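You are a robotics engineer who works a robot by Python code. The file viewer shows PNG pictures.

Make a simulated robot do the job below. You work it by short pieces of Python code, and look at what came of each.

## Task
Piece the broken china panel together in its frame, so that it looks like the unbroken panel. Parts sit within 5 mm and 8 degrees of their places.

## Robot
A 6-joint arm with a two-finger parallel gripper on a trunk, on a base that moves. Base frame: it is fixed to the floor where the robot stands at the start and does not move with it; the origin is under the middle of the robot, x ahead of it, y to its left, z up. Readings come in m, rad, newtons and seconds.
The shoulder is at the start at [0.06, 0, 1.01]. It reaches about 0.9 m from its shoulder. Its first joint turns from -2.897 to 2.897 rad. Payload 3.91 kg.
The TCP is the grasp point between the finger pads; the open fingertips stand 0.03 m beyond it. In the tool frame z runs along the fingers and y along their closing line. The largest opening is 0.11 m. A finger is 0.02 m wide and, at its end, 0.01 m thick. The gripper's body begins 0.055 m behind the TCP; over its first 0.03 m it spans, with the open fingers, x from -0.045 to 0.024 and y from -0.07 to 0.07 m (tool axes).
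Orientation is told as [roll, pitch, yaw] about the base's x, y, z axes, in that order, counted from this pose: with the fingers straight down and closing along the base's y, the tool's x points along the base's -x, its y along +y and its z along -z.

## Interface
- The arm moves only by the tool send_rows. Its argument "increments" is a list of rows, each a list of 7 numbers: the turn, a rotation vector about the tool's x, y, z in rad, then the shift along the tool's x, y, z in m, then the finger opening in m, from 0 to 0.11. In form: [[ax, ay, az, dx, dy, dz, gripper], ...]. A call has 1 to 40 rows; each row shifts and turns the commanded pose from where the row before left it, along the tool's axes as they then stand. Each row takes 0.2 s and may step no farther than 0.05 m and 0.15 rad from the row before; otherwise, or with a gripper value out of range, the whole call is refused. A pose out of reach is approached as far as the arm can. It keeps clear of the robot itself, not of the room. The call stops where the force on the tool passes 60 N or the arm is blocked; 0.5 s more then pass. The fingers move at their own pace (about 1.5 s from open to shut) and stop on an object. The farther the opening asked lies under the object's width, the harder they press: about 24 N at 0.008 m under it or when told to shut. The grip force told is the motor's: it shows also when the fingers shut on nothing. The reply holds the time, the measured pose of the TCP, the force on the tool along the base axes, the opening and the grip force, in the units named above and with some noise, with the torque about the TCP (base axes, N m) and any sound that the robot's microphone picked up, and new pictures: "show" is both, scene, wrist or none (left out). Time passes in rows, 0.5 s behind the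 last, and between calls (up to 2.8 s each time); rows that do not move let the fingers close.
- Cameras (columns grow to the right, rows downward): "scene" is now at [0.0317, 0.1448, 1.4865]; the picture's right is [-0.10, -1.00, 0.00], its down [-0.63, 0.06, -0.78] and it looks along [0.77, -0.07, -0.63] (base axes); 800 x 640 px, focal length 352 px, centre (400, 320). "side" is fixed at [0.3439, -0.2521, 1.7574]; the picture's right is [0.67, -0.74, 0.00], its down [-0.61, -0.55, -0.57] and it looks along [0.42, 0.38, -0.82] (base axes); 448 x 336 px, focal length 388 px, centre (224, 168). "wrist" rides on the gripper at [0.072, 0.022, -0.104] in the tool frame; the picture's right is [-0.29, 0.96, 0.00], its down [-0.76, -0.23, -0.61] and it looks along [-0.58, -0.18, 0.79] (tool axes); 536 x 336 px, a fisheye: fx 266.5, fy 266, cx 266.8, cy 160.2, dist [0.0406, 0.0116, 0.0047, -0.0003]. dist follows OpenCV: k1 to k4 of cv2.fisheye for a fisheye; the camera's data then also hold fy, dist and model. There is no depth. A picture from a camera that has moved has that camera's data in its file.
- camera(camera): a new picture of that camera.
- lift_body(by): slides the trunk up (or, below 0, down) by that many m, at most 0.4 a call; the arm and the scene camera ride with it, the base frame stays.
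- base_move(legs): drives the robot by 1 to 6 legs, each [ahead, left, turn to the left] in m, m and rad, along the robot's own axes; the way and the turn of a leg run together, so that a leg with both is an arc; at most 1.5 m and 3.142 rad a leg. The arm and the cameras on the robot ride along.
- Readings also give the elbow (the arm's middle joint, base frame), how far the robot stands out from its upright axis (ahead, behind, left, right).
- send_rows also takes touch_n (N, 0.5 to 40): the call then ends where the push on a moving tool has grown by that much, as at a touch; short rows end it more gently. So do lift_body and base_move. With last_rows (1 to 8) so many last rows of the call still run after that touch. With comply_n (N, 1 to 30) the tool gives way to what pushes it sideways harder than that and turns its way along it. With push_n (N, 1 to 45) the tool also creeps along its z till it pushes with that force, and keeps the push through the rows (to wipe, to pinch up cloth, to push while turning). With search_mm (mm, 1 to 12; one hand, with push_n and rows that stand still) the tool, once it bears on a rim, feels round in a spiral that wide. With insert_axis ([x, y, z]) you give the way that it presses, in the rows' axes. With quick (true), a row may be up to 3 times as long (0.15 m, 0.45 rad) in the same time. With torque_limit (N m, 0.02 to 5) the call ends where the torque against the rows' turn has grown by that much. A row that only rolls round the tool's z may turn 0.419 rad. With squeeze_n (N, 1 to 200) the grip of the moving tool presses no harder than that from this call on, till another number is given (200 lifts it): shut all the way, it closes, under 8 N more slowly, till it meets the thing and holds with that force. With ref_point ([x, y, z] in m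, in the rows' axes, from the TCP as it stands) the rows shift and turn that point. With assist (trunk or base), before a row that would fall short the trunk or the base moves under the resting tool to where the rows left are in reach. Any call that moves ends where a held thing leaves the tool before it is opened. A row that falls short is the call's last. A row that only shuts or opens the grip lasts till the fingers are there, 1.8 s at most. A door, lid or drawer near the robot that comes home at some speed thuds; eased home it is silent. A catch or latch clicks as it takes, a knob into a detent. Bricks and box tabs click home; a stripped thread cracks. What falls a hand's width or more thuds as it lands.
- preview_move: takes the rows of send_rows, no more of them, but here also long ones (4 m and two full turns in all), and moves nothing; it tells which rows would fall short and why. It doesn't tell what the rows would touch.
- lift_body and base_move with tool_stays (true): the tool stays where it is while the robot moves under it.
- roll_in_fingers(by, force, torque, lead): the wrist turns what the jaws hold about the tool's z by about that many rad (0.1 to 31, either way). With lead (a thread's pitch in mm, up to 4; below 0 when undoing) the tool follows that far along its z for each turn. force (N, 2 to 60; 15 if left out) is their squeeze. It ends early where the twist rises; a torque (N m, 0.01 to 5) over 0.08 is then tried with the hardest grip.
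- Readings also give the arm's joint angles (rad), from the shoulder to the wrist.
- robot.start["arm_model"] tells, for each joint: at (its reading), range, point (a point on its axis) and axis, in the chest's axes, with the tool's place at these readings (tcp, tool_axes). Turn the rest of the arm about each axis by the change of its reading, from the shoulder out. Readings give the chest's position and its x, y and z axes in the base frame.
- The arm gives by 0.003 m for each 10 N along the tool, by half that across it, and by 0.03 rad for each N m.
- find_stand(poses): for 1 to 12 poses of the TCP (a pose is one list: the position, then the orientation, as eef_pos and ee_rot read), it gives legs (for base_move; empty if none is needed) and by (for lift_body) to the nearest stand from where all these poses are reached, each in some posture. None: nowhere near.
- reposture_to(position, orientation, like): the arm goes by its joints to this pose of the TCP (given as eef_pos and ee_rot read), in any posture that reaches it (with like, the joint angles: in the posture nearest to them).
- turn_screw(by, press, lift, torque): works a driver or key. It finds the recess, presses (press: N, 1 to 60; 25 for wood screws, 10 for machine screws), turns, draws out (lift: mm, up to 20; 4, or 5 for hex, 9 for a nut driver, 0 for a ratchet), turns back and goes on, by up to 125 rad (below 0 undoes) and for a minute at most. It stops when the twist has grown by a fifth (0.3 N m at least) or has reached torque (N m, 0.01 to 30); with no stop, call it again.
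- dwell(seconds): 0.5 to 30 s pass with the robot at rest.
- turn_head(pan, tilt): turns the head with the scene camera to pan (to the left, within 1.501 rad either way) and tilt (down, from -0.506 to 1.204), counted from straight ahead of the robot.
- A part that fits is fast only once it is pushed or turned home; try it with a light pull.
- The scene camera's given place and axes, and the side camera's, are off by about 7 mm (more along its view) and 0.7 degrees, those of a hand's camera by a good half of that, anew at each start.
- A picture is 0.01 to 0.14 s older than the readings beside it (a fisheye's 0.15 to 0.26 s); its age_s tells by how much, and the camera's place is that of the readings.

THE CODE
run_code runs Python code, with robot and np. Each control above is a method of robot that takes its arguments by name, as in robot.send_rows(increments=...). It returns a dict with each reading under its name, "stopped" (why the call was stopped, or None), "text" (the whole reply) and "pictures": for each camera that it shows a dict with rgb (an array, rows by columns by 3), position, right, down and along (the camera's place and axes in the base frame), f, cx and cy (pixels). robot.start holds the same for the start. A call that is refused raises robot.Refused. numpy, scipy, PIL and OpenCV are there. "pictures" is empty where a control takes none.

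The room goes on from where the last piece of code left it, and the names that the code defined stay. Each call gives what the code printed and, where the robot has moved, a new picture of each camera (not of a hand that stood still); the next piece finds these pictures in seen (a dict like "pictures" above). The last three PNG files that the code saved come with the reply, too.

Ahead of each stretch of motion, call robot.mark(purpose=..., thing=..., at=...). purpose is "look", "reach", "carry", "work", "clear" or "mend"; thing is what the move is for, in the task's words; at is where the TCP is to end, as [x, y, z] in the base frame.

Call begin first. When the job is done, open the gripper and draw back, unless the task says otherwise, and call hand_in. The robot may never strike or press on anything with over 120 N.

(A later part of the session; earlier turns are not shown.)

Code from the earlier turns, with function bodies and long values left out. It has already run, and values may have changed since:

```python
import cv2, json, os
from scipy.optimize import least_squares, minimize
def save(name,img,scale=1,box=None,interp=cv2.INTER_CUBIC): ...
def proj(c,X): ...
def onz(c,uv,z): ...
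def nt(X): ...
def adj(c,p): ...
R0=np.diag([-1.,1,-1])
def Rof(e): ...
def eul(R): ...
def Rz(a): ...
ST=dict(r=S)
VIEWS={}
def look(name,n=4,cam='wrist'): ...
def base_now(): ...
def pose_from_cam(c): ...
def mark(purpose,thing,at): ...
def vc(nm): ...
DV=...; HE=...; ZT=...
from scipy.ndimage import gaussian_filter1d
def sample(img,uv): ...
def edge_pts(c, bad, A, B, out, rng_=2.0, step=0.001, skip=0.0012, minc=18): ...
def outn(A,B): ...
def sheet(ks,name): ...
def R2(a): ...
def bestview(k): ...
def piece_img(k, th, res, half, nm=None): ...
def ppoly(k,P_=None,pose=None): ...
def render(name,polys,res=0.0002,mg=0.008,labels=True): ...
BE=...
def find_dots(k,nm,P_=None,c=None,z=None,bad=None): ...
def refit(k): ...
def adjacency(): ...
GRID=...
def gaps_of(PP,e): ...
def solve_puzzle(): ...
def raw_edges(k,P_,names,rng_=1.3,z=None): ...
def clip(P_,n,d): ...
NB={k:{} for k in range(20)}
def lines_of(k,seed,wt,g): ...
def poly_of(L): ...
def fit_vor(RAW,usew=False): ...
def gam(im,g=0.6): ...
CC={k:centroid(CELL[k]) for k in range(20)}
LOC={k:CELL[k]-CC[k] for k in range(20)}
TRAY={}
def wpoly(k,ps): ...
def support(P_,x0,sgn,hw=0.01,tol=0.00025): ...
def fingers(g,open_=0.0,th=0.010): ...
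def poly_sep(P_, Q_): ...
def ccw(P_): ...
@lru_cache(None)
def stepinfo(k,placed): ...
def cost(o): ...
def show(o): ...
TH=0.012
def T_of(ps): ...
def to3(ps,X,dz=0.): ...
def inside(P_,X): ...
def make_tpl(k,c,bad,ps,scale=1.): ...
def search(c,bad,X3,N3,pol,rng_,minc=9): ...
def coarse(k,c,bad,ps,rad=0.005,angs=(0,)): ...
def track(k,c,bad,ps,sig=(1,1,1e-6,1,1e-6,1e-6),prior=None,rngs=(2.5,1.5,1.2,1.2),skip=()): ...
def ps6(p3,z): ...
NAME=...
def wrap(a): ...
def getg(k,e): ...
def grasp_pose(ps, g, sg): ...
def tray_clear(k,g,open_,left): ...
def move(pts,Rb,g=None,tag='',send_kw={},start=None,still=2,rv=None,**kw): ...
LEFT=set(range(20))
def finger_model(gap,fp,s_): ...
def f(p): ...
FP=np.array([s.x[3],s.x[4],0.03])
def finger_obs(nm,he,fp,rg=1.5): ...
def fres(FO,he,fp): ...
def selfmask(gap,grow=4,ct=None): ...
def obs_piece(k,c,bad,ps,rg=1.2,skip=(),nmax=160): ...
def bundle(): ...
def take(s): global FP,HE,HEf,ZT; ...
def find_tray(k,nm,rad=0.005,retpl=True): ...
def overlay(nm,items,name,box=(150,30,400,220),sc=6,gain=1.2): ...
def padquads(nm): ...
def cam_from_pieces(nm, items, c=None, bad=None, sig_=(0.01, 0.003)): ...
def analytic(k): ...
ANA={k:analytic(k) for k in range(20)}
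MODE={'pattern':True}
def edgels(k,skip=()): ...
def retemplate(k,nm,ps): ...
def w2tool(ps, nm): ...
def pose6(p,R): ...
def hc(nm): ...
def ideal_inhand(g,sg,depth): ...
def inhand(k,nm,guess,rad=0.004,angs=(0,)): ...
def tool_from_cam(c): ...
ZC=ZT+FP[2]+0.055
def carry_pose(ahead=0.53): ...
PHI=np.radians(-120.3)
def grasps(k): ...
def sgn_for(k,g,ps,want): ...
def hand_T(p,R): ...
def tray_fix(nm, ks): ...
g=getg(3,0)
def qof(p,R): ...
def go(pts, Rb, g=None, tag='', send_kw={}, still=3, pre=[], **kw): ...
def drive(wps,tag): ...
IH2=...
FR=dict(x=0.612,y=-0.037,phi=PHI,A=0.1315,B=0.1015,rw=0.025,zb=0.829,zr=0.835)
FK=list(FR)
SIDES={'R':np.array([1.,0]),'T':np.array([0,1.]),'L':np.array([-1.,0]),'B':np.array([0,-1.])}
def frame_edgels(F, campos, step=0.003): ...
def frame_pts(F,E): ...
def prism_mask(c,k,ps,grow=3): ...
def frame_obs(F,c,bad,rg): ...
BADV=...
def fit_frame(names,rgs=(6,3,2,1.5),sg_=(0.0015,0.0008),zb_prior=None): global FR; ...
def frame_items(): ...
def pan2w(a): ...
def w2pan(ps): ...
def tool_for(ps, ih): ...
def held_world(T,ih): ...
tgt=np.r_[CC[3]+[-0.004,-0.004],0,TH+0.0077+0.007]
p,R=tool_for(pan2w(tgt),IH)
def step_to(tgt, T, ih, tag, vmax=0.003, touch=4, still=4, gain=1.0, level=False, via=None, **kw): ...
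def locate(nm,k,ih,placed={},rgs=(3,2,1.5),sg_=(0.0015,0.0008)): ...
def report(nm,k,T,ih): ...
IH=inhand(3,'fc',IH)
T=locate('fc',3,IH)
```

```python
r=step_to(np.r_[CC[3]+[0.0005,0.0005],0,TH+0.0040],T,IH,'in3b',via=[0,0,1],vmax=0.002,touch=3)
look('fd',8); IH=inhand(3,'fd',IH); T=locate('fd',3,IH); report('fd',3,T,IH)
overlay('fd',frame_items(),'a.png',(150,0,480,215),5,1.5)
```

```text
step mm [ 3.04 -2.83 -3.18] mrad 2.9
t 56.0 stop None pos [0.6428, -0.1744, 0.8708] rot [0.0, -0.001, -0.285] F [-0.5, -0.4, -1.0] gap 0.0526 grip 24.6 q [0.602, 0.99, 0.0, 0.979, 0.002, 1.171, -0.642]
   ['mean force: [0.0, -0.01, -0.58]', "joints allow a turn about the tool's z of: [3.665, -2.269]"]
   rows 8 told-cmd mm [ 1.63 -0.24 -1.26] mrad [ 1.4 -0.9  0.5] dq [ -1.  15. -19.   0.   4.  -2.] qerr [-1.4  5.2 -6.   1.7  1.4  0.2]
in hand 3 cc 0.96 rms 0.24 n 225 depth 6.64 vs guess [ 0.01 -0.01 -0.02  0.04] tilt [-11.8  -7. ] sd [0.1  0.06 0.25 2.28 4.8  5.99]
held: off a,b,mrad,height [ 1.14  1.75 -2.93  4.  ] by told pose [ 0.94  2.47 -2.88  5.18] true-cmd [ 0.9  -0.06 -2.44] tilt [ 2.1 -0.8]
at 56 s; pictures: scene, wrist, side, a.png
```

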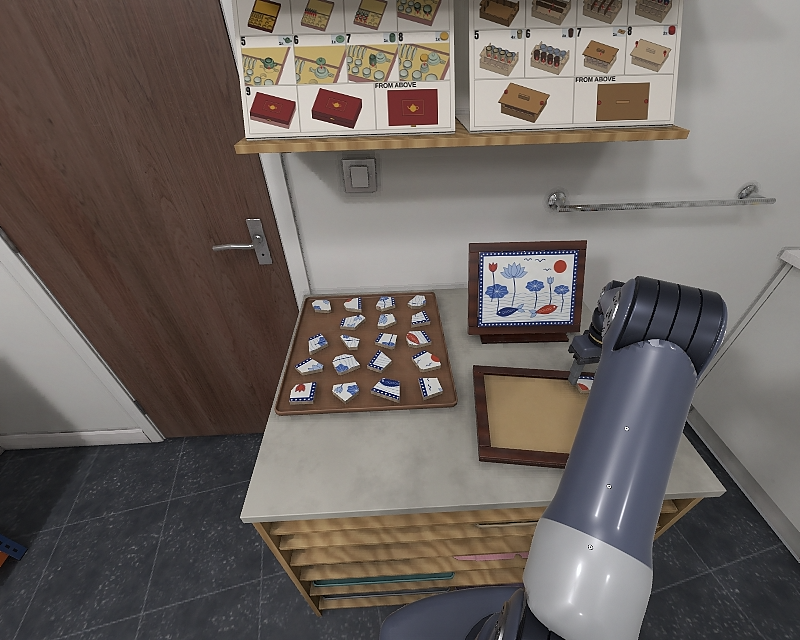

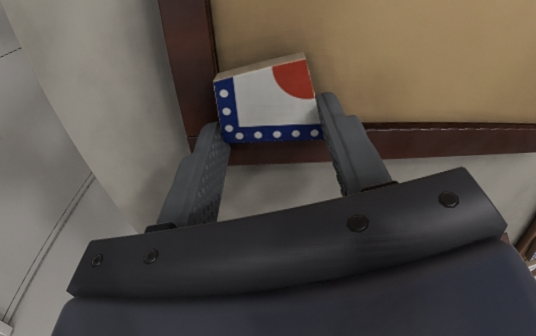

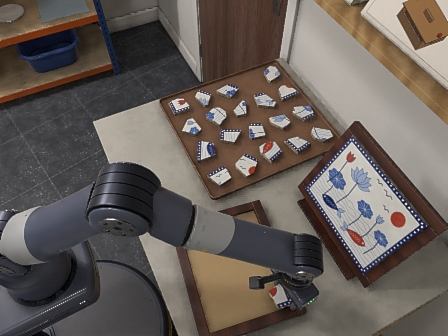

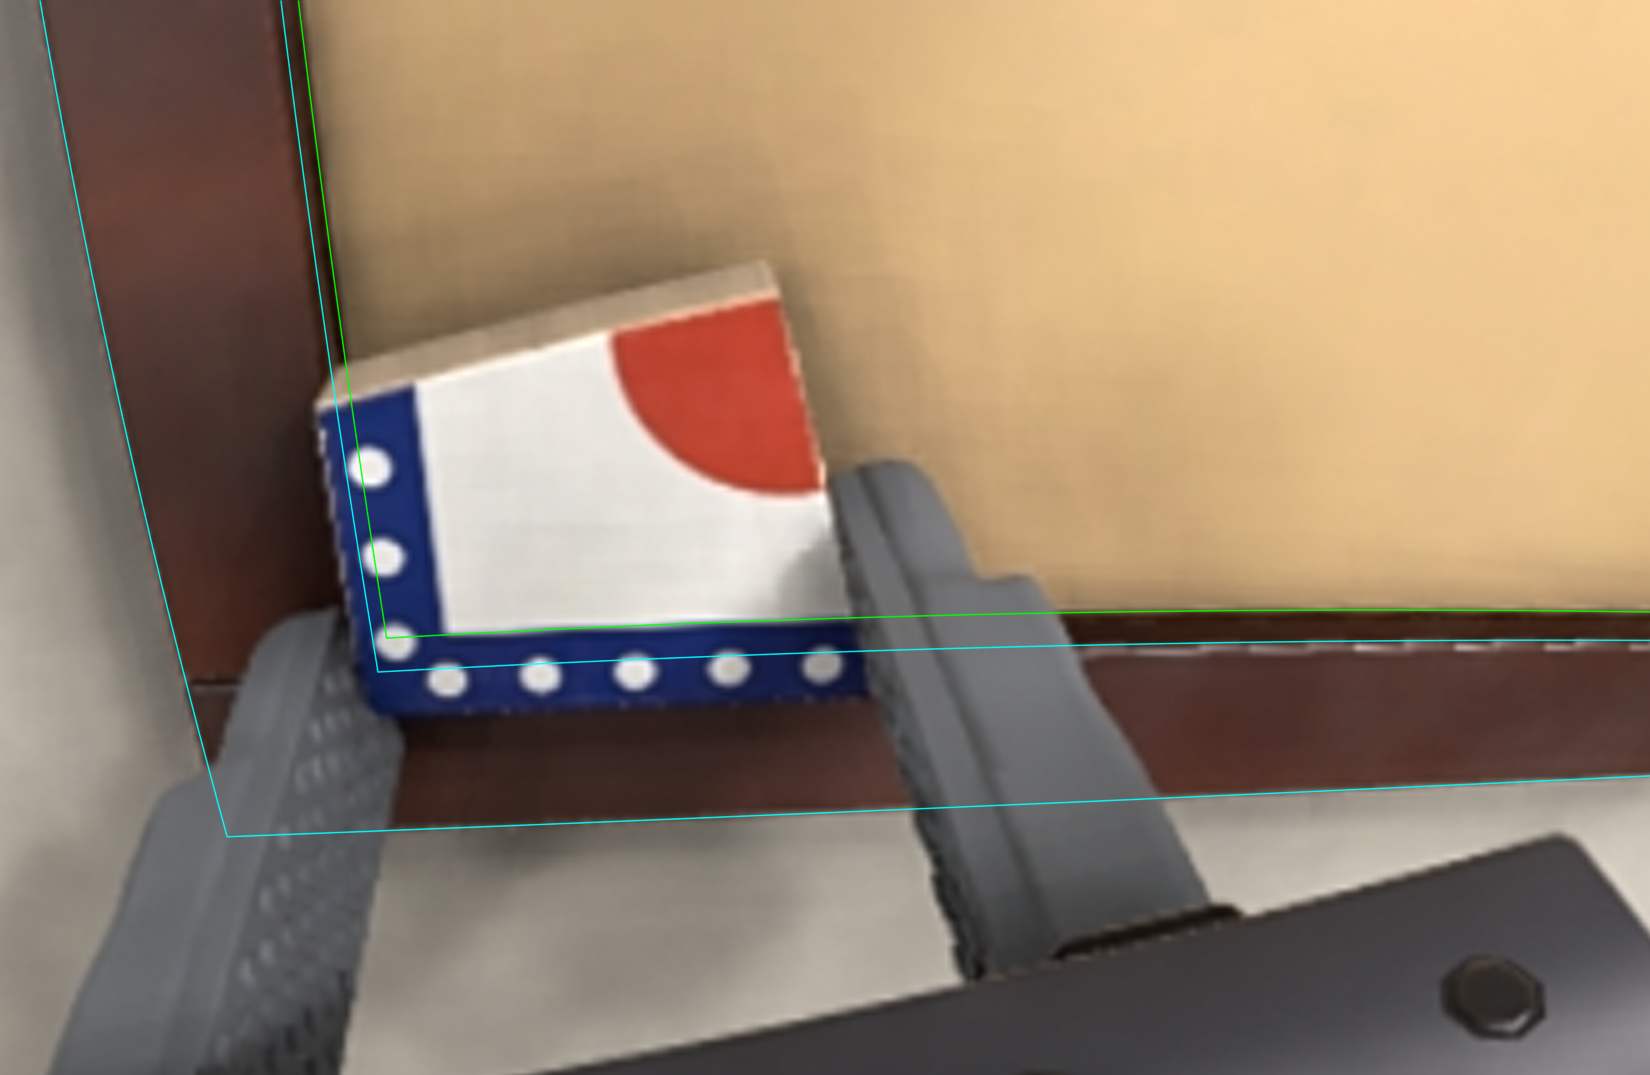

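```python
mark('clear',NAME[3],ST['cmd'][0]+[0,0,0.05])
ST['g']=round(g['w']+0.008,4)
r=go(ST['cmd'][0]+[0,0,0.004],ST['cmd'][1],pre=[[0,0,0,0,0,0,ST['g']]],tag='open3',still=3)
look('r3',8)
guess=pan2w(np.r_[CC[3]+[0.001,0.001],0,TH]); c=vc('r3'); bad=selfmask(VIEWS['r3']['gap'],2)
p1,cc=coarse(3,c,bad,guess); p2,inf=track(3,c,bad,p1,sig=(1,1,.003,1,.02,.02)); print(cc,inf['rms'],np.round(inf['sd']*1000,2))
ih=w2tool(p2,'r3'); T=locate('r3',3,ih); report('r3',3,T,ih); print(np.round(held_world(T,ih)[4:]*1000,1))
overlay('r3',frame_items(),'a.png',(150,0,480,215),5,1.5)
```

```text
t 57.6 stop None pos [0.6414, -0.1749, 0.8747] rot [0.0, 0.001, -0.283] F [-0.2, -0.3, 0.0] gap 0.0616 grip 0.1 q [0.604, 0.984, 0.0, 0.979, 0.002, 1.178, -0.642]
   ['mean force: [-0.19, -0.03, -0.25]', "joints allow a turn about the tool's z of: [3.665, -2.269]"]
   rows 6 told-cmd mm [ 0.67 -0.49 -2.55] mrad [ 3.  -0.5  0.2] dq [-0. -6. -2.  0.  8. -0.] qerr [ 0.4  6.8 -4.8  2.4  0.2 -1.5]
0.9448698 0.24539427624240825 [0.07 0.06 0.2  2.47 5.36 6.11]
held: off a,b,mrad,height [-0.01  2.46  4.78 -0.68] by told pose [0.48 2.88 3.73 0.28] true-cmd [ 0.53  0.12 -3.51] tilt [ 4.  -0.1]
[-24.7  -7.3]
at 58 s; pictures: scene, wrist, side, a.png
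```

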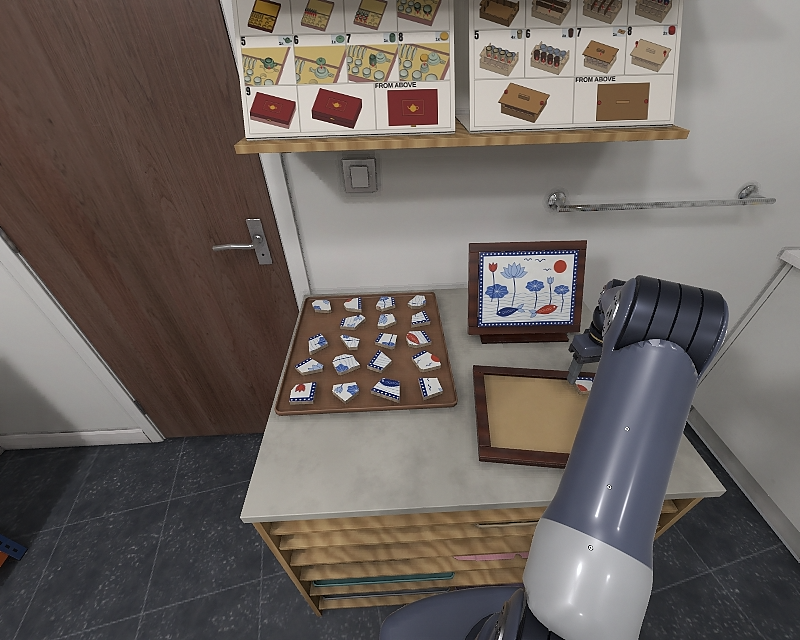

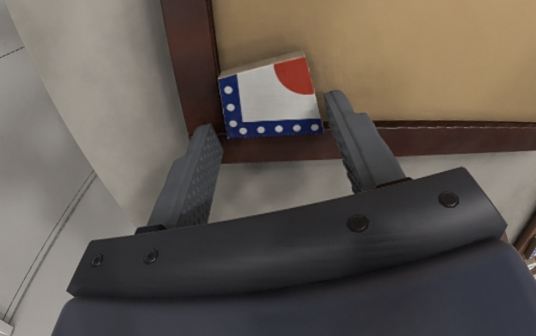

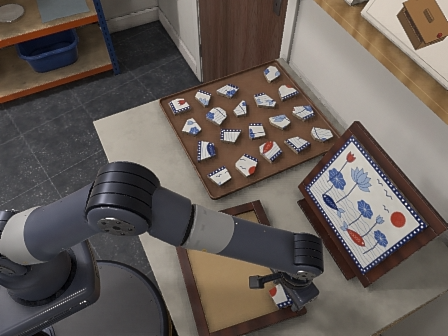

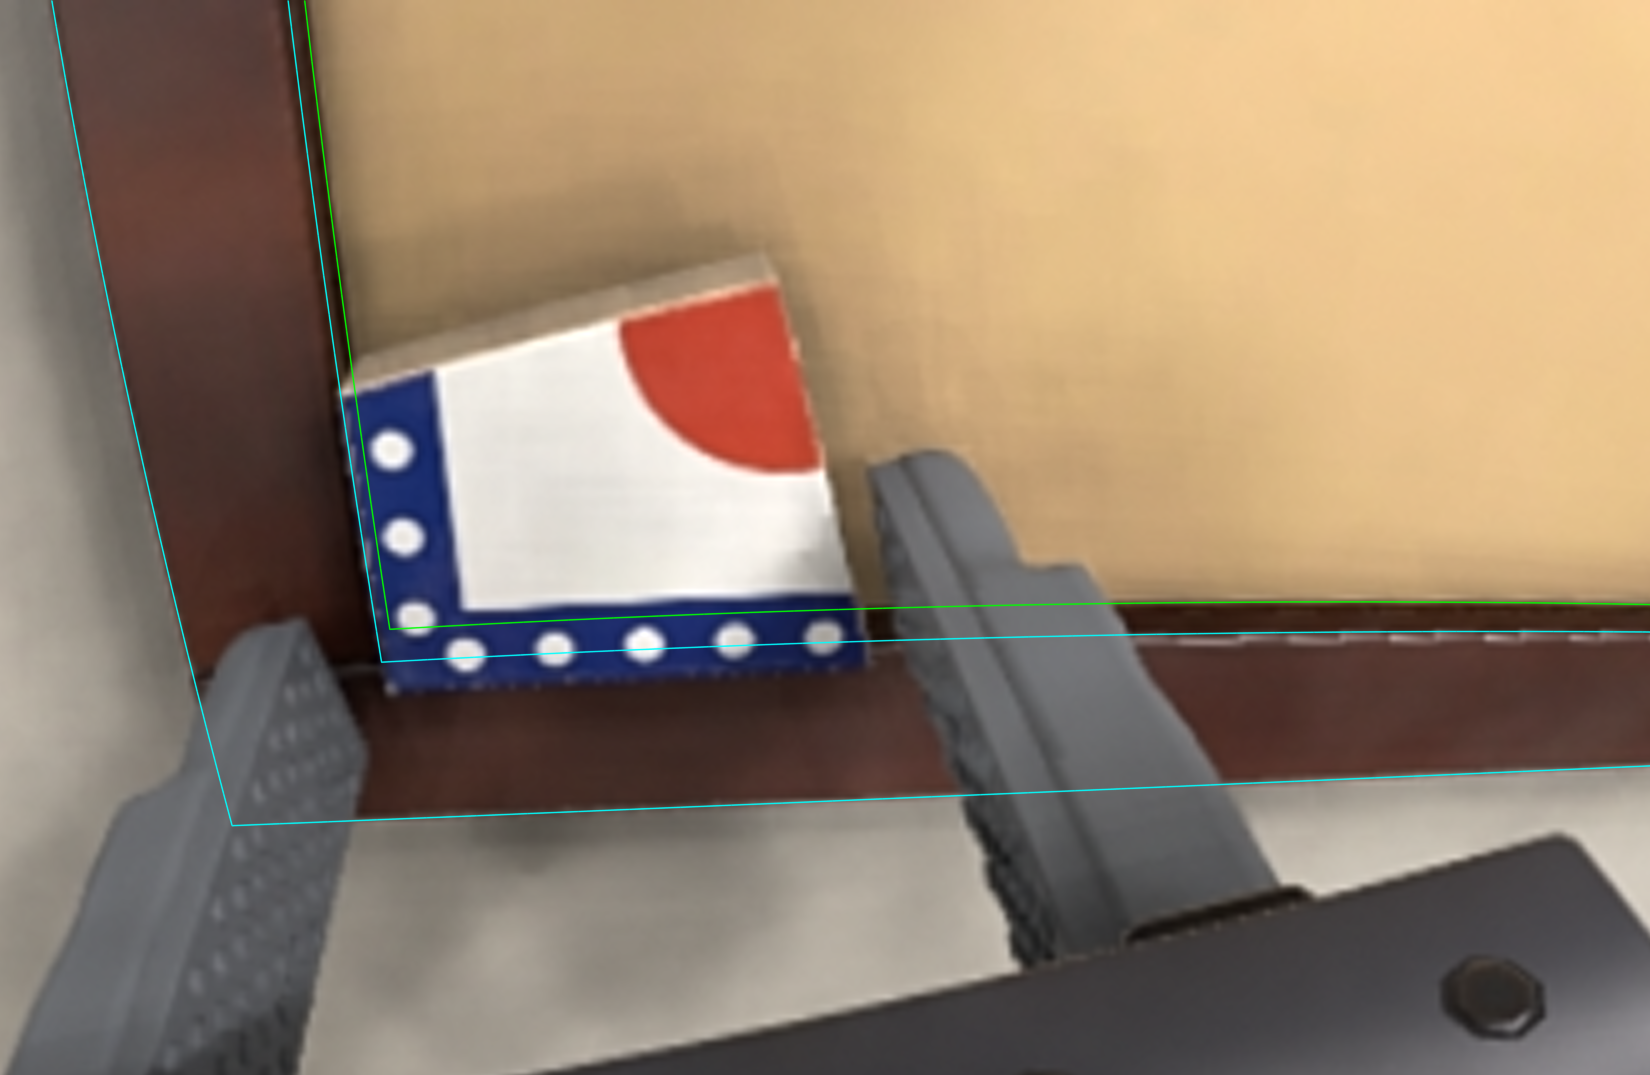

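```python
def track_ana(k,c,bad,ps,**kw):
    MODE['pattern']=False
    try: return track(k,c,bad,ps,skip=tuple(range(9)),**kw)
    finally: MODE['pattern']=True
for nm in('h3','g3','h3c','tmp','r3'):
    c=adj(VIEWS[nm],HE); bad=selfmask(VIEWS[nm]['gap'],2)
    p0_=p2 if nm=='r3' else ps6(TRAY[3]-([0.0076,0.0017,0] if nm in('h3','g3') else 0),ZT)
    p1,cc=coarse(3,c,bad,p0_); pa,inf=track_ana(3,c,bad,p1,sig=(1,1,.003,1,.05,.05)); pb,infb=track_ana(3,c,bad,p1,sig=(1,1,.003,1,.001,.001))
    pc_,infc=track(3,c,bad,p1,sig=(1,1,.003,1,.001,.001))
    o=[]
    for i in range(4):
        A,B=LOC[3][i],LOC[3][(i+1)%4]; n_=outn(A,B); uv,st,nr,s_=edge_pts(c,bad,to3(pb,A),to3(pb,B),np.r_[R2(pb[3])@n_,0],1.5,minc=8)
        X=(onz(c,uv,pb[2])[:,:2]-pb[:2])@R2(pb[3]); e=(X-A)@n_*1000; o.append(np.round([np.median(e[s_<.33]),np.median(e[(s_>.33)&(s_<.66)]),np.median(e[s_>.66])],2).tolist())
    print(nm,'tilt',np.round(pa[4:]*1000,1),np.round(inf['sd'][4:]*1000,1),round(inf['rms'],2),'| z',round(pb[2],4),round(infb['rms'],2),'full-ana',np.round((pc_-pb)[:4]*1000,2),o)
X,N,pol,W=edgels(3); c=adj(VIEWS['r3'],HE); uv,nr,w=search(c,bad,to3(pb,X),np.c_[N,np.zeros(len(N))]@T_of(pb)[1].T,pol,1.5)
e=((uv-proj(c,to3(pb,X)))*nr).sum(1)
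im=np.clip(cv2.resize(c['rgb'][50:145,212:332].astype(np.float32)*1.2,None,fx=12,fy=12,interpolation=cv2.INTER_CUBIC),0,255).astype(np.uint8)
for u,n_,e_,w_ in zip(proj(c,to3(pb,X)),nr,e,w):
    if w_>0:
        a_=(u-[212,50]+.5)*12-.5; cv2.line(im,tuple(a_.astype(int)),tuple((a_+n_*e_*60).astype(int)),(0,255,0),2); cv2.circle(im,tuple(a_.astype(int)),2,(255,0,255),-1)
save('a.png',im)
```

```text
h3 tilt [-27.   -5.7] [10.3 16. ] 0.27 | z 0.8385 0.28 full-ana [-0.18  0.04  0.37  0.18] [[-0.19, 0.2, 0.46], [-0.55, 0.13, -0.38], [-0.45, -0.18, 0.25], [0.32, 0.32, 0.11]]
g3 tilt [-23.9  -6.8] [ 6.4 10.9] 0.29 | z 0.8391 0.36 full-ana [-0.22  0.02  0.28  0.13] [[-0.09, 0.18, 0.43], [-0.41, 0.15, -0.3], [-0.08, 0.47, 0.38], [0.04, -0.06, 0.01]]
h3c tilt [-33.7  -3.4] [ 8.5 15. ] 0.31 | z 0.8387 0.34 full-ana [-0.13  0.02  0.21 -0.67] [[-0.21, 0.14, 0.42], [-0.55, 0.08, -0.36], [-0.4, -0.1, 0.44], [0.03, 0.21, 0.16]]
tmp tilt [-25.2  -3.7] [ 6.9 11.7] 0.31 | z 0.8391 0.32 full-ana [-0.25 -0.01  0.36  0.78] [[0.03, 0.14, 0.4], [-0.33, 0.16, -0.3], [-0.17, 0.42, 0.44], [0.14, 0.0, 0.2]]
r3 tilt [-37.4   2.6] [ 6.9 13.6] 0.28 | z 0.846 0.32 full-ana [ 0.07 -0.08 -0.16  0.33] [[-0.13, -0.1, -0.39], [-0.39, 0.04, -0.48], [0.6, 0.62, 0.57], [0.36, 0.29, 0.17]]
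at 58 s; pictures: a.png
```

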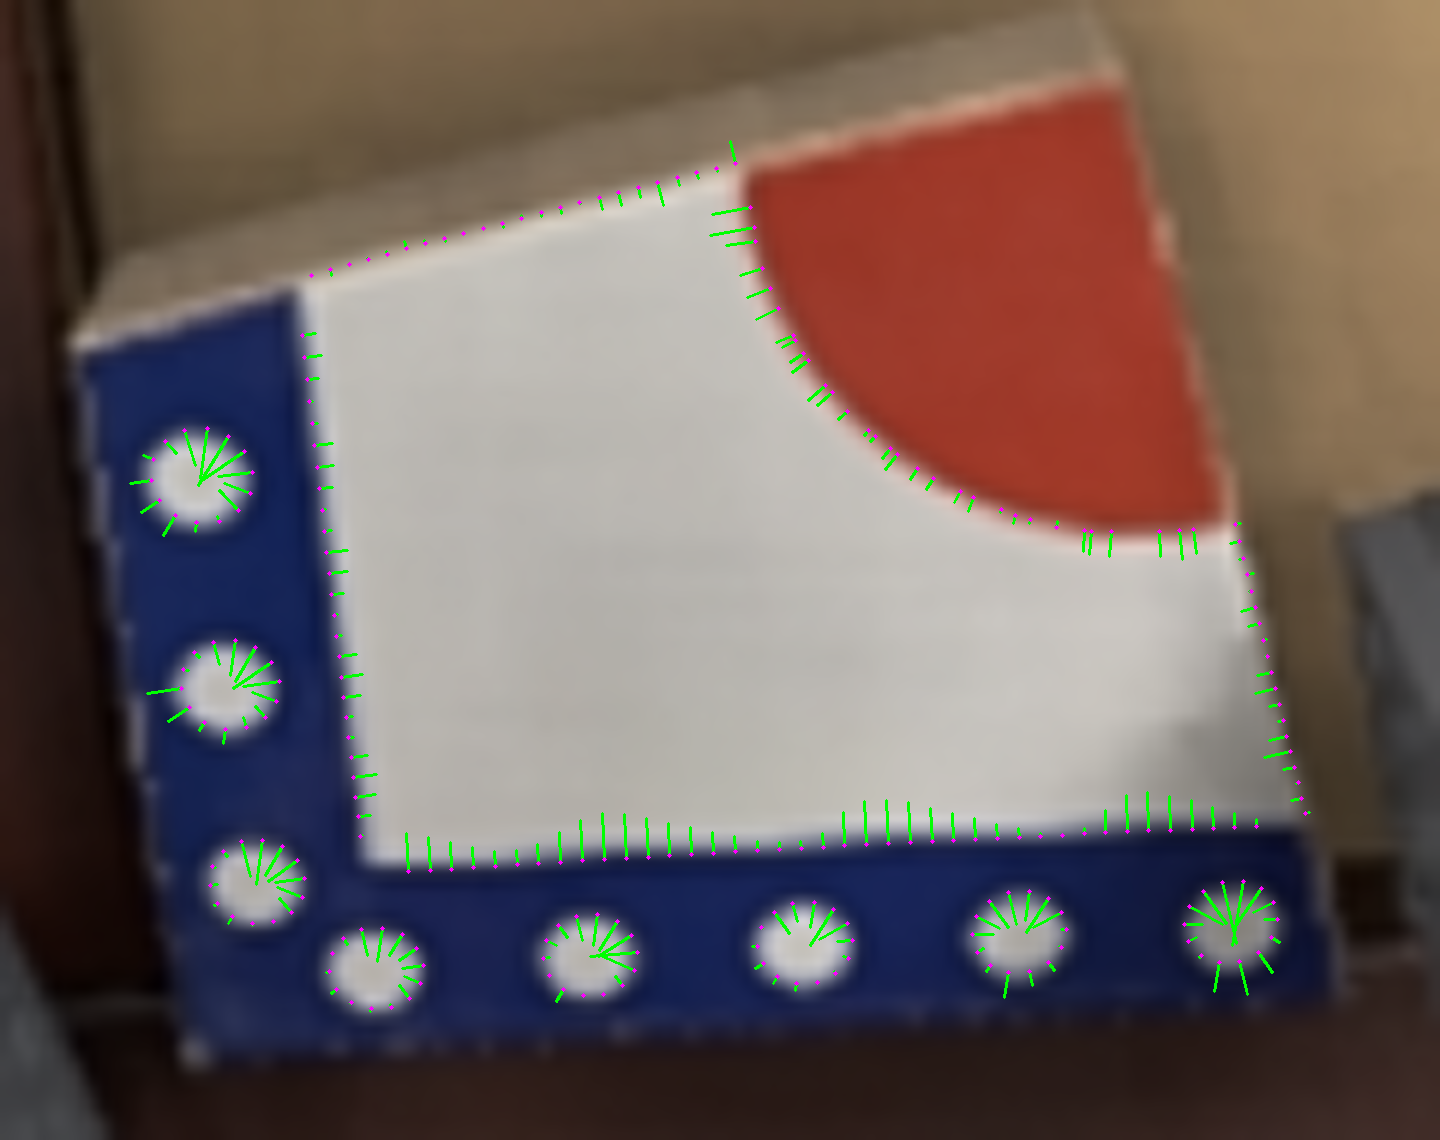

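```python
def analytic(k,rd=0.00202,bw=0.00025):
    X=[];N=[]
    for d in GRID-CC[k]:
        if inside(LOC[k],d)>0.003:
            a=np.linspace(0,2*np.pi,14,endpoint=False); u=np.c_[np.cos(a),np.sin(a)]; X.append(d+rd*u); N.append(-u)
    for sd_ in set(BE.get(k,{}).values()):
        s_=np.arange(-0.118,0.1181,0.001) if sd_ in'TB' else np.arange(-0.088,0.0881,0.001); one=np.ones_like(s_); u_,v_=.12-bw,.09-bw
        x={'T':np.c_[s_,v_*one],'B':np.c_[s_,-v_*one],'L':np.c_[-u_*one,s_],'R':np.c_[u_*one,s_]}[sd_]-CC[k]
        m=inside(LOC[k],x)>0.002; X.append(x[m]); N.append(np.tile({'T':[0,-1.],'B':[0,1.],'L':[1.,0],'R':[-1.,0]}[sd_],(m.sum(),1)))
    return (np.concatenate(X),np.concatenate(N)) if X else (np.zeros((0,2)),np.zeros((0,2)))
import inspect
def search(c,bad,X3,N3,pol,rng_,minc=9,sm=3.0):
    u=proj(c,X3); T3=np.cross(N3,[0,0,1.]) if N3.shape[1]==3 else N3[:,3:]; N3=N3[:,:3]
    tg=proj(c,X3+T3*1e-4)-u; tg/=np.linalg.norm(tg,axis=1,keepdims=True)
    nr=np.stack([tg[:,1],-tg[:,0]],1); nr*=np.sign(((proj(c,X3+N3*1e-4)-u)*nr).sum(1))[:,None]
    ds=np.arange(-rng_-2,rng_+2.01,0.25); U_=u[:,None]+ds[None,:,None]*nr[:,None]; H_,W_=bad.shape; Ui=np.round(np.clip(U_,-5,2000)).astype(int)
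    ok=((Ui[...,0]>0)&(Ui[...,0]<W_-1)&(Ui[...,1]>0)&(Ui[...,1]<H_-1)&~bad[np.clip(Ui[...,1],0,H_-1),np.clip(Ui[...,0],0,W_-1)]).all(1)
    img=c['rgb'].astype(np.float32); pr=(sample(img,U_)*2+sample(img,U_+tg[:,None]*0.5)+sample(img,U_-tg[:,None]*0.5))/4
    d=gaussian_filter1d(pr,sm,axis=1,order=1,mode='nearest')*4.8
    g=np.where(pol[:,None]!=0,d.mean(2)*pol[:,None],np.linalg.norm(d,axis=2)/np.sqrt(3))
    ismax=np.zeros(g.shape,bool); ismax[:,1:-1]=(g[:,1:-1]>=g[:,2:])&(g[:,1:-1]>g[:,:-2]); ismax&=abs(ds)<=rng_
    sc=np.where(ismax,g*np.exp(-0.5*(ds/rng_)**2),-1); j=np.clip(np.argmax(sc,1),1,len(ds)-2); ii=np.arange(len(u))
    a_,b_,c_=g[ii,j-1],g[ii,j],g[ii,j+1]; off=ds[j]+0.25*0.5*(a_-c_)/np.minimum(a_-2*b_+c_,-1e-6)
    ok&=(sc[ii,j]>0)&(b_>minc)
    return u+np.where(ok,off,0)[:,None]*nr,nr,np.where(ok,np.minimum(b_/30,1),0)
def sample(img,uv):
    uv=uv.astype(np.float32); return cv2.remap(img,uv[...,0],uv[...,1],cv2.INTER_LANCZOS4,borderMode=cv2.BORDER_REPLICATE)
for bw in(0.00015,0.00025,0.00035):
    ANA[3]=analytic(3,0.00202,bw); o=[]
    for nm in('h3','g3','h3c','tmp','r3'):
        c=adj(VIEWS[nm],HE); bad=selfmask(VIEWS[nm]['gap'],2); p0_=p2 if nm=='r3' else ps6(TRAY[3]-([0.0076,0.0017,0] if nm in('h3','g3') else 0),ZT)
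        p1,cc=coarse(3,c,bad,p0_); pa,inf=track_ana(3,c,bad,p1,sig=(1,1,.003,1,.05,.05)); o.append((np.round(pa[4:]*1000).tolist(),round(inf['rms'],3),round(pa[2],4)))
    print(bw,o)
ANA={k:analytic(k) for k in range(20)}
c=adj(VIEWS['r3'],HE); bad=selfmask(VIEWS['r3']['gap'],2); pb,infb=track_ana(3,c,bad,p2,sig=(1,1,.003,1,.002,.002)); print(pb,infb['rms'],infb['sd'])
def profile(c,A,B,dirv,ds):
    X=np.linspace(A,B,60)[:,None]+ds[None,:,None]*dirv; return sample(c['rgb'].astype(np.float32),proj(c,X)).mean(0)
ds=np.arange(-0.003,0.0101,0.0005); Rw=T_of(pb)[1]
print('top rim, at bed level',np.round(profile(c,to3(pb,np.array([0.0,0.1])-CC[3],-TH),to3(pb,np.array([0.045,0.1])-CC[3],-TH),Rw@[0,1,0],ds)[:,0]).tolist())
print('right rim, at bed level',np.round(profile(c,to3(pb,np.array([0.13,0.025])-CC[3],-TH),to3(pb,np.array([0.13,0.055])-CC[3],-TH),Rw@[1,0,0],ds)[:,0]).tolist())
ds=np.arange(0,0.0181,0.001)
print('side',np.round(profile(c,to3(pb,LOC[3][1]*.8+LOC[3][2]*.2),to3(pb,LOC[3][1]*.3+LOC[3][2]*.7),np.array([0,0,-1.]),ds)[:,2]).tolist())
```

```text
0.00015 [([-14.0, -23.0], 0.132, np.float64(0.839)), ([-18.0, -10.0], 0.163, np.float64(0.8397)), ([-25.0, -9.0], 0.163, np.float64(0.8394)), ([-17.0, -10.0], 0.155, np.float64(0.8397)), ([-30.0, -5.0], 0.166, np.float64(0.8465))]
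0.00025 [([-5.0, -21.0], 0.095, np.float64(0.839)), ([-10.0, -10.0], 0.129, np.float64(0.8396)), ([-15.0, -7.0], 0.137, np.float64(0.8394)), ([-9.0, -7.0], 0.126, np.float64(0.8398)), ([-20.0, -6.0], 0.126, np.float64(0.8466))]
0.00035 [([3.0, -19.0], 0.094, np.float64(0.8391)), ([-3.0, -9.0], 0.108, np.float64(0.8397)), ([-6.0, -5.0], 0.111, np.float64(0.8394)), ([-1.0, -5.0], 0.105, np.float64(0.8399)), ([-12.0, -8.0], 0.105, np.float64(0.8466))]
[ 0.63248184 -0.16778915  0.84655041 -2.09119634 -0.02497568 -0.00653452] 0.1234697543350371 [8.73287514e-05 7.77571521e-05 2.07481047e-04 1.52182205e-03
 1.89166960e-03 1.97232012e-03]
top rim, at bed level [115.0, 112.0, 110.0, 102.0, 79.0, 55.0, 42.0, 42.0, 44.0, 44.0, 44.0, 44.0, 45.0, 51.0, 67.0, 82.0, 82.0, 67.0, 58.0, 57.0, 58.0, 59.0, 59.0, 60.0, 60.0, 59.0, 59.0]
right rim, at bed level [101.0, 97.0, 92.0, 88.0, 84.0, 76.0, 50.0, 30.0, 35.0, 44.0, 42.0, 46.0, 58.0, 64.0, 64.0, 63.0, 63.0, 62.0, 62.0, 62.0, 62.0, 63.0, 63.0, 64.0, 64.0, 64.0, 63.0]
side [105.0, 89.0, 79.0, 76.0, 76.0, 77.0, 76.0, 75.0, 74.0, 72.0, 70.0, 66.0, 60.0, 55.0, 53.0, 52.0, 53.0, 53.0, 54.0]
at 58 s; pictures: none, as the robot has not moved
```

```python
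ANA={k:analytic(k,0.00202,0.00035) for k in range(20)}
p2[4:]=0
pb,infb=track_ana(3,c,bad,p2,sig=(1,1,.003,1,.002,.002)); print(pb,infb['rms'])
ds=np.arange(-0.003,0.0101,0.0005); Rw=T_of(pb)[1]
print('top rim, at bed level',np.round(profile(c,to3(pb,np.array([0.0,0.1])-CC[3],-TH),to3(pb,np.array([0.045,0.1])-CC[3],-TH),Rw@[0,1,0],ds)[:,0]).tolist())
print('right rim, at bed level',np.round(profile(c,to3(pb,np.array([0.13,0.025])-CC[3],-TH),to3(pb,np.array([0.13,0.055])-CC[3],-TH),Rw@[1,0,0],ds)[:,0]).tolist())
print(c['position']-pb[:3], (c['position']-pb[:3])@Rw)
pr,inf=retemplate(3,'tmp',ps6(TRAY[3],ZT)); print(np.round((pr-ps6(TRAY[3],ZT))*1000,2),inf['rms'])
save('a.png',gam(VIEWS['r3']['rgb'],0.55),9,(300,90,480,175))
save('b.png',gam(VIEWS['r3']['rgb'],0.55),10,(150,0,300,110))
```

```text
[ 6.32437839e-01 -1.67836582e-01  8.46836829e-01 -2.08715274e+00
 -8.80462841e-04 -9.62679186e-05] 0.12095673976507439
top rim, at bed level [114.0, 112.0, 110.0, 94.0, 67.0, 46.0, 40.0, 42.0, 43.0, 43.0, 43.0, 43.0, 46.0, 57.0, 75.0, 85.0, 75.0, 61.0, 56.0, 57.0, 58.0, 59.0, 59.0, 59.0, 59.0, 59.0, 59.0]
right rim, at bed level [100.0, 96.0, 91.0, 86.0, 83.0, 71.0, 44.0, 30.0, 37.0, 43.0, 41.0, 48.0, 60.0, 64.0, 64.0, 63.0, 62.0, 62.0, 62.0, 62.0, 62.0, 63.0, 64.0, 64.0, 64.0, 63.0, 63.0]
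[-0.05100836  0.03152485  0.12798007] [-0.00213926 -0.05985602  0.12801268]
[-0.11 -0.05  0.44 -1.36 -1.3  -0.77] 0.09966656238211823
at 58 s; pictures: a.png, b.png
```

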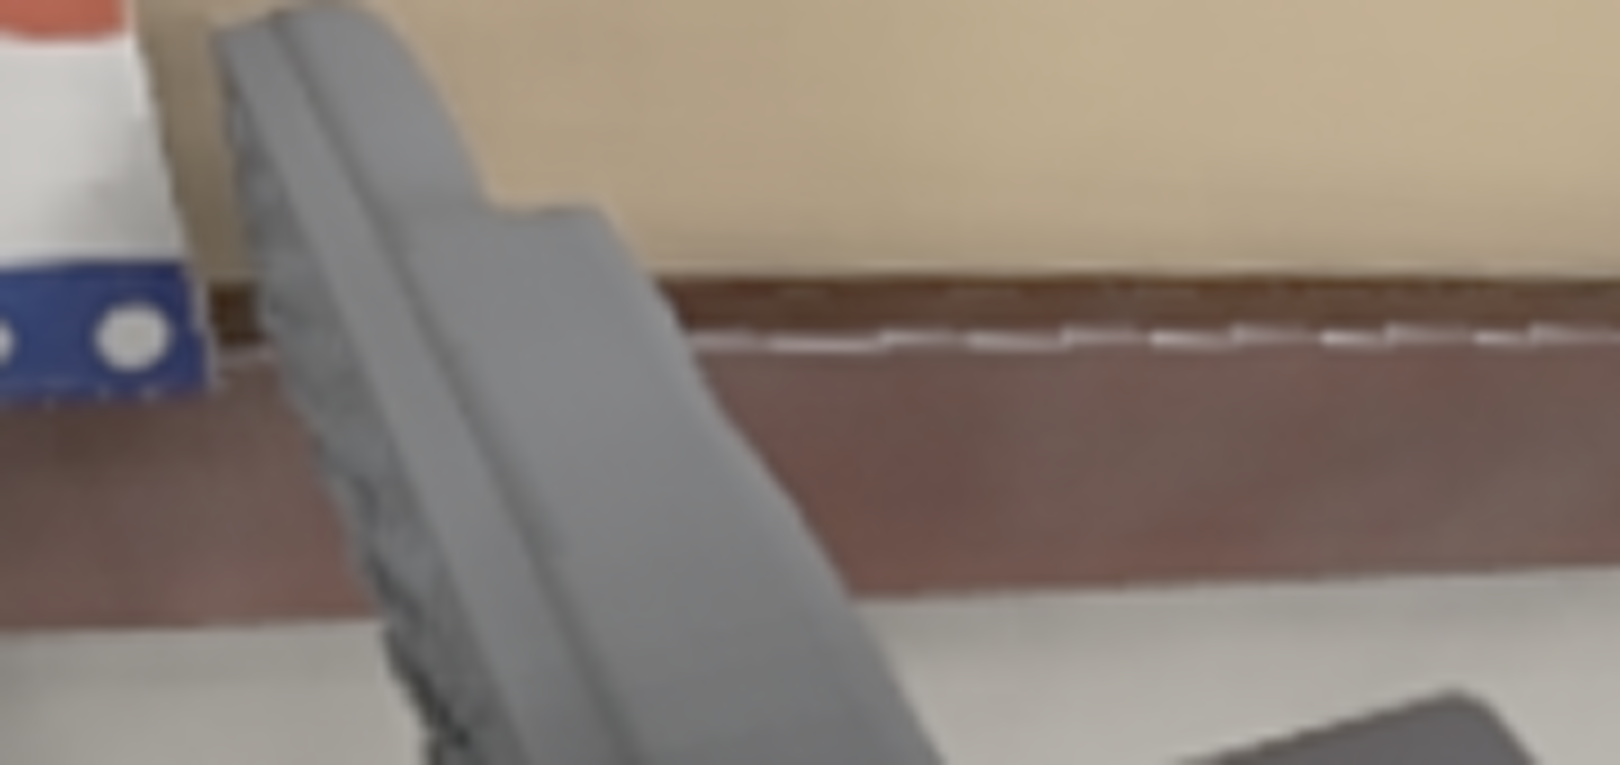

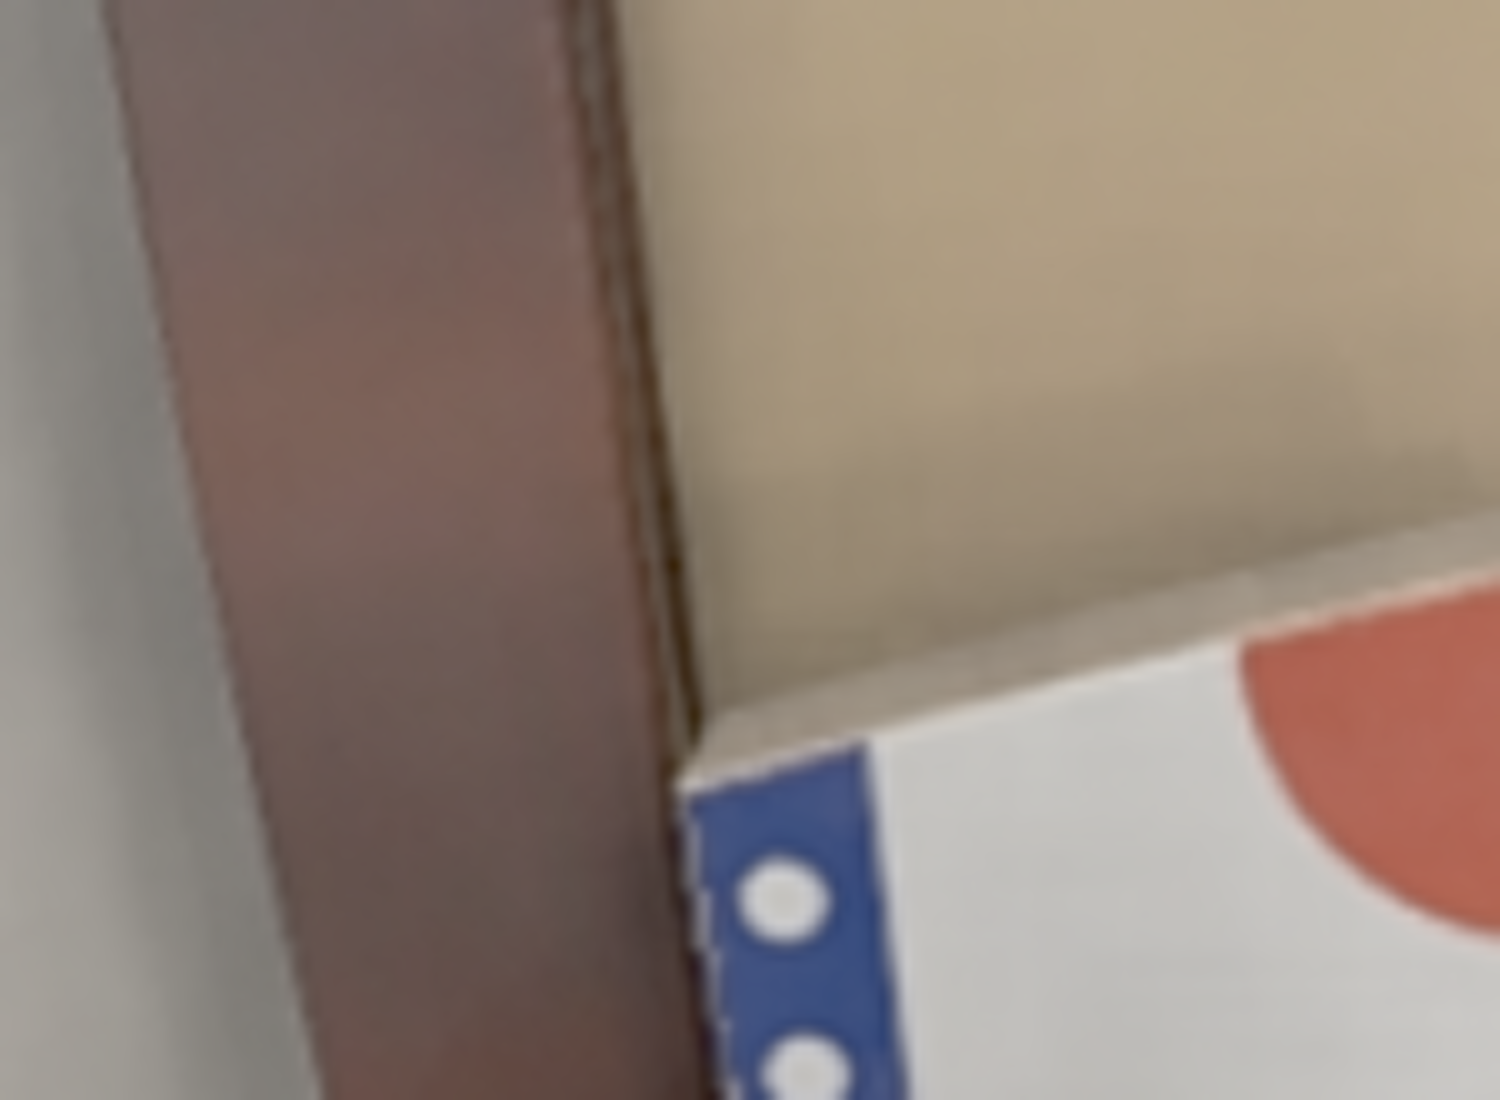

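```python
PLACED={}   # shard -> [a,b,theta] in the frame's axes
PSD={}      # how sure that is
def placed_ps(k,a=None):
    a=PLACED[k] if a is None else a
    return pan2w(np.r_[a,TH])
def skip_of(k,extra=()): return tuple(i for i,l in NB[k].items() if l in PLACED or l in extra)
def locate(nm,k=None,ih=None,rgs=(3,2,1.5,1.2),sg_=(0.0025,0.0012),update=True,d0=None,verbose=True):
    c0=adj(VIEWS[nm],HE); bad=selfmask(VIEWS[nm]['gap'],2)
    if ih is not None: bad=bad|prism_mask(hc(nm),k,ih,2)
    d=np.zeros(6) if d0 is None else d0; ks=list(PLACED); A={l:PLACED[l].copy() for l in ks}
    for rg in rgs:
        c=adj(c0,d); badf=bad.copy()
        for l in ks: badf|=prism_mask(c,l,placed_ps(l,A[l]),1)
        E,uv,nr,w=frame_obs(FR,c,badf,rg); X=frame_pts(FR,E)[0]; w=w*np.where(E[:,3]==2,0.3,0.7)
        O={l:obs_piece(l,c,bad,placed_ps(l,A[l]),rg,skip_of(l),nmax=220) for l in ks}; act=[l for l in ks if len(O[l][0])>15]
        def f(p):
            cc_=adj(c0,p[:6]); r=[((proj(cc_,X)-uv)*nr).sum(1)*w/(0.3*rg),p[:3]/sg_[0],p[3:6]/sg_[1]]
            for i,l in enumerate(act):
                a=p[6+3*i:9+3*i]; o=O[l]; r.append(((proj(cc_,to3(placed_ps(l,a),o[0]))-o[1])*o[2]).sum(1)*o[3]/(0.3*rg)); r.append((a-PLACED[l])/(PSD[l]*np.array([1,1,25.])))
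            return np.concatenate(r)
        s=least_squares(f,np.r_[d,np.concatenate([A[l] for l in act]+[[]])],loss='soft_l1',x_scale=0.001,max_nfev=12); d=s.x[:6]
        for i,l in enumerate(act): A[l]=s.x[6+3*i:9+3*i].copy()
    sd=np.sqrt(np.diag(np.linalg.inv(s.jac.T@s.jac))); msg=''
    for i,l in enumerate(act):
        ch=A[l]-PLACED[l]; s_=sd[6+3*i:8+3*i].max()
        if np.abs(ch[:2]).max()>0.00025 or abs(ch[2])>0.006: msg+=' %d moved %s (sd %.2f n %d)'%(l,np.round(ch*1000,1).tolist(),s_*1000,len(O[l][0]))
        if update: PLACED[l]=A[l]; PSD[l]=max(min(PSD[l],s_*1.5),0.00015)
    DV[nm]=d; BADV[nm]=badf; FVIEW[nm]={l:A[l].copy() for l in act}; FBAD[nm]=bad
    if verbose: print('locate',nm,np.round(d*1000,1),'sd',np.round(sd[3:6]*1000,2),'frame pts',len(X),'shards',act,'res %.2f'%(np.median(abs(s.fun))*0.3*rg),msg)
    return tool_from_cam(vc(nm))
FVIEW={};FBAD={}
def state():
    print('laid:',{l:np.round((PLACED[l]-np.r_[CC[l],0])*1000,1).tolist() for l in PLACED})
FR['zb']+=0.0005; FR['zr']+=0.0005
PLACED[3]=np.r_[CC[3]+[0,0.001],0]; PSD[3]=0.002; LEFT.discard(3)
T=locate('r3'); state()
def rel_pose(ahead,left,z=None):
    b,cz=base_now(); return np.r_[b[:2]+R2(b[2])@[ahead,left],ZC if z is None else z]
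def to_left(n_l,t_l=1.176): return drive([(0.05,0.806,0),(0.42,1.176,-np.pi/2),(n_l,t_l,-np.pi/2)],'to left')
def to_front(t_f,n_f=0.06): return drive([(0.42,1.176,-np.pi/2),(0.05,0.806,0),(n_f,t_f,0)],'to front')
k=9; g=getg(9,4); sg=sgn_for(9,g,TRAY[9],-0.3); pxy,yw=grasp_pose(TRAY[9],g,sg); print(np.degrees(yw),nt(pxy),tray_clear(9,g,0.016,LEFT))
mark('reach',NAME[k],np.r_[pxy,ZT+FP[2]-0.006])
p0,Ra=ST['cmd']; yc=eul(Ra)[2]+0.6*wrap(yw+np.pi/2-eul(Ra)[2])
r=go([p0+[0,0,0.07],rel_pose(0.52,0.05)],Rof([0,0,yc]),g=round(g['w']+0.016,4),tag='leave3',rot_span=(0.1,1),g_span=(0.3,1),still=0)
to_left(0.66)
```

```text
locate r3 [ 0.6  6.  -0.2 -0.5 -0.5  0.7] sd [0.38 0.35 0.17] frame pts 192 shards [3] res 0.08  3 moved [0.3, 1.5, 10.8] (sd 0.11 n 220)
laid: {3: [0.3, 2.5, 10.8]}
-18.07202813352719 [1.017 0.641] (np.float64(21.5), 4)
t 61.1 stop None pos [0.744, 0.1961, 0.923] rot [0.002, 0.001, 0.639] F [0.9, 0.4, 0.7] gap 0.0717 grip 0.1 q [-0.112, 0.628, 0.0, 1.468, 0.002, 1.045, -0.853]
   ["joints allow a turn about the tool's z of: [3.84, -2.094]"]
   rows 13 told-cmd mm [ 3.2   1.78 -0.39] mrad [-0.2  1.5  3.2] dq [-713. -355.  495.    0. -139. -211.] qerr [ -5.4   7.5 -11.2  -0.6   5.2   2.6]
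drive [[-0.045, 0.431, -0.047], [0.0, 0.581, -1.571], [0.0, 0.24, 0.0]] t 69.3 None ['cut short: leg 2'] at [0.671 1.182] -90.9 gap 0.0717 0.1
at 69 s; pictures: scene, wrist, side
```

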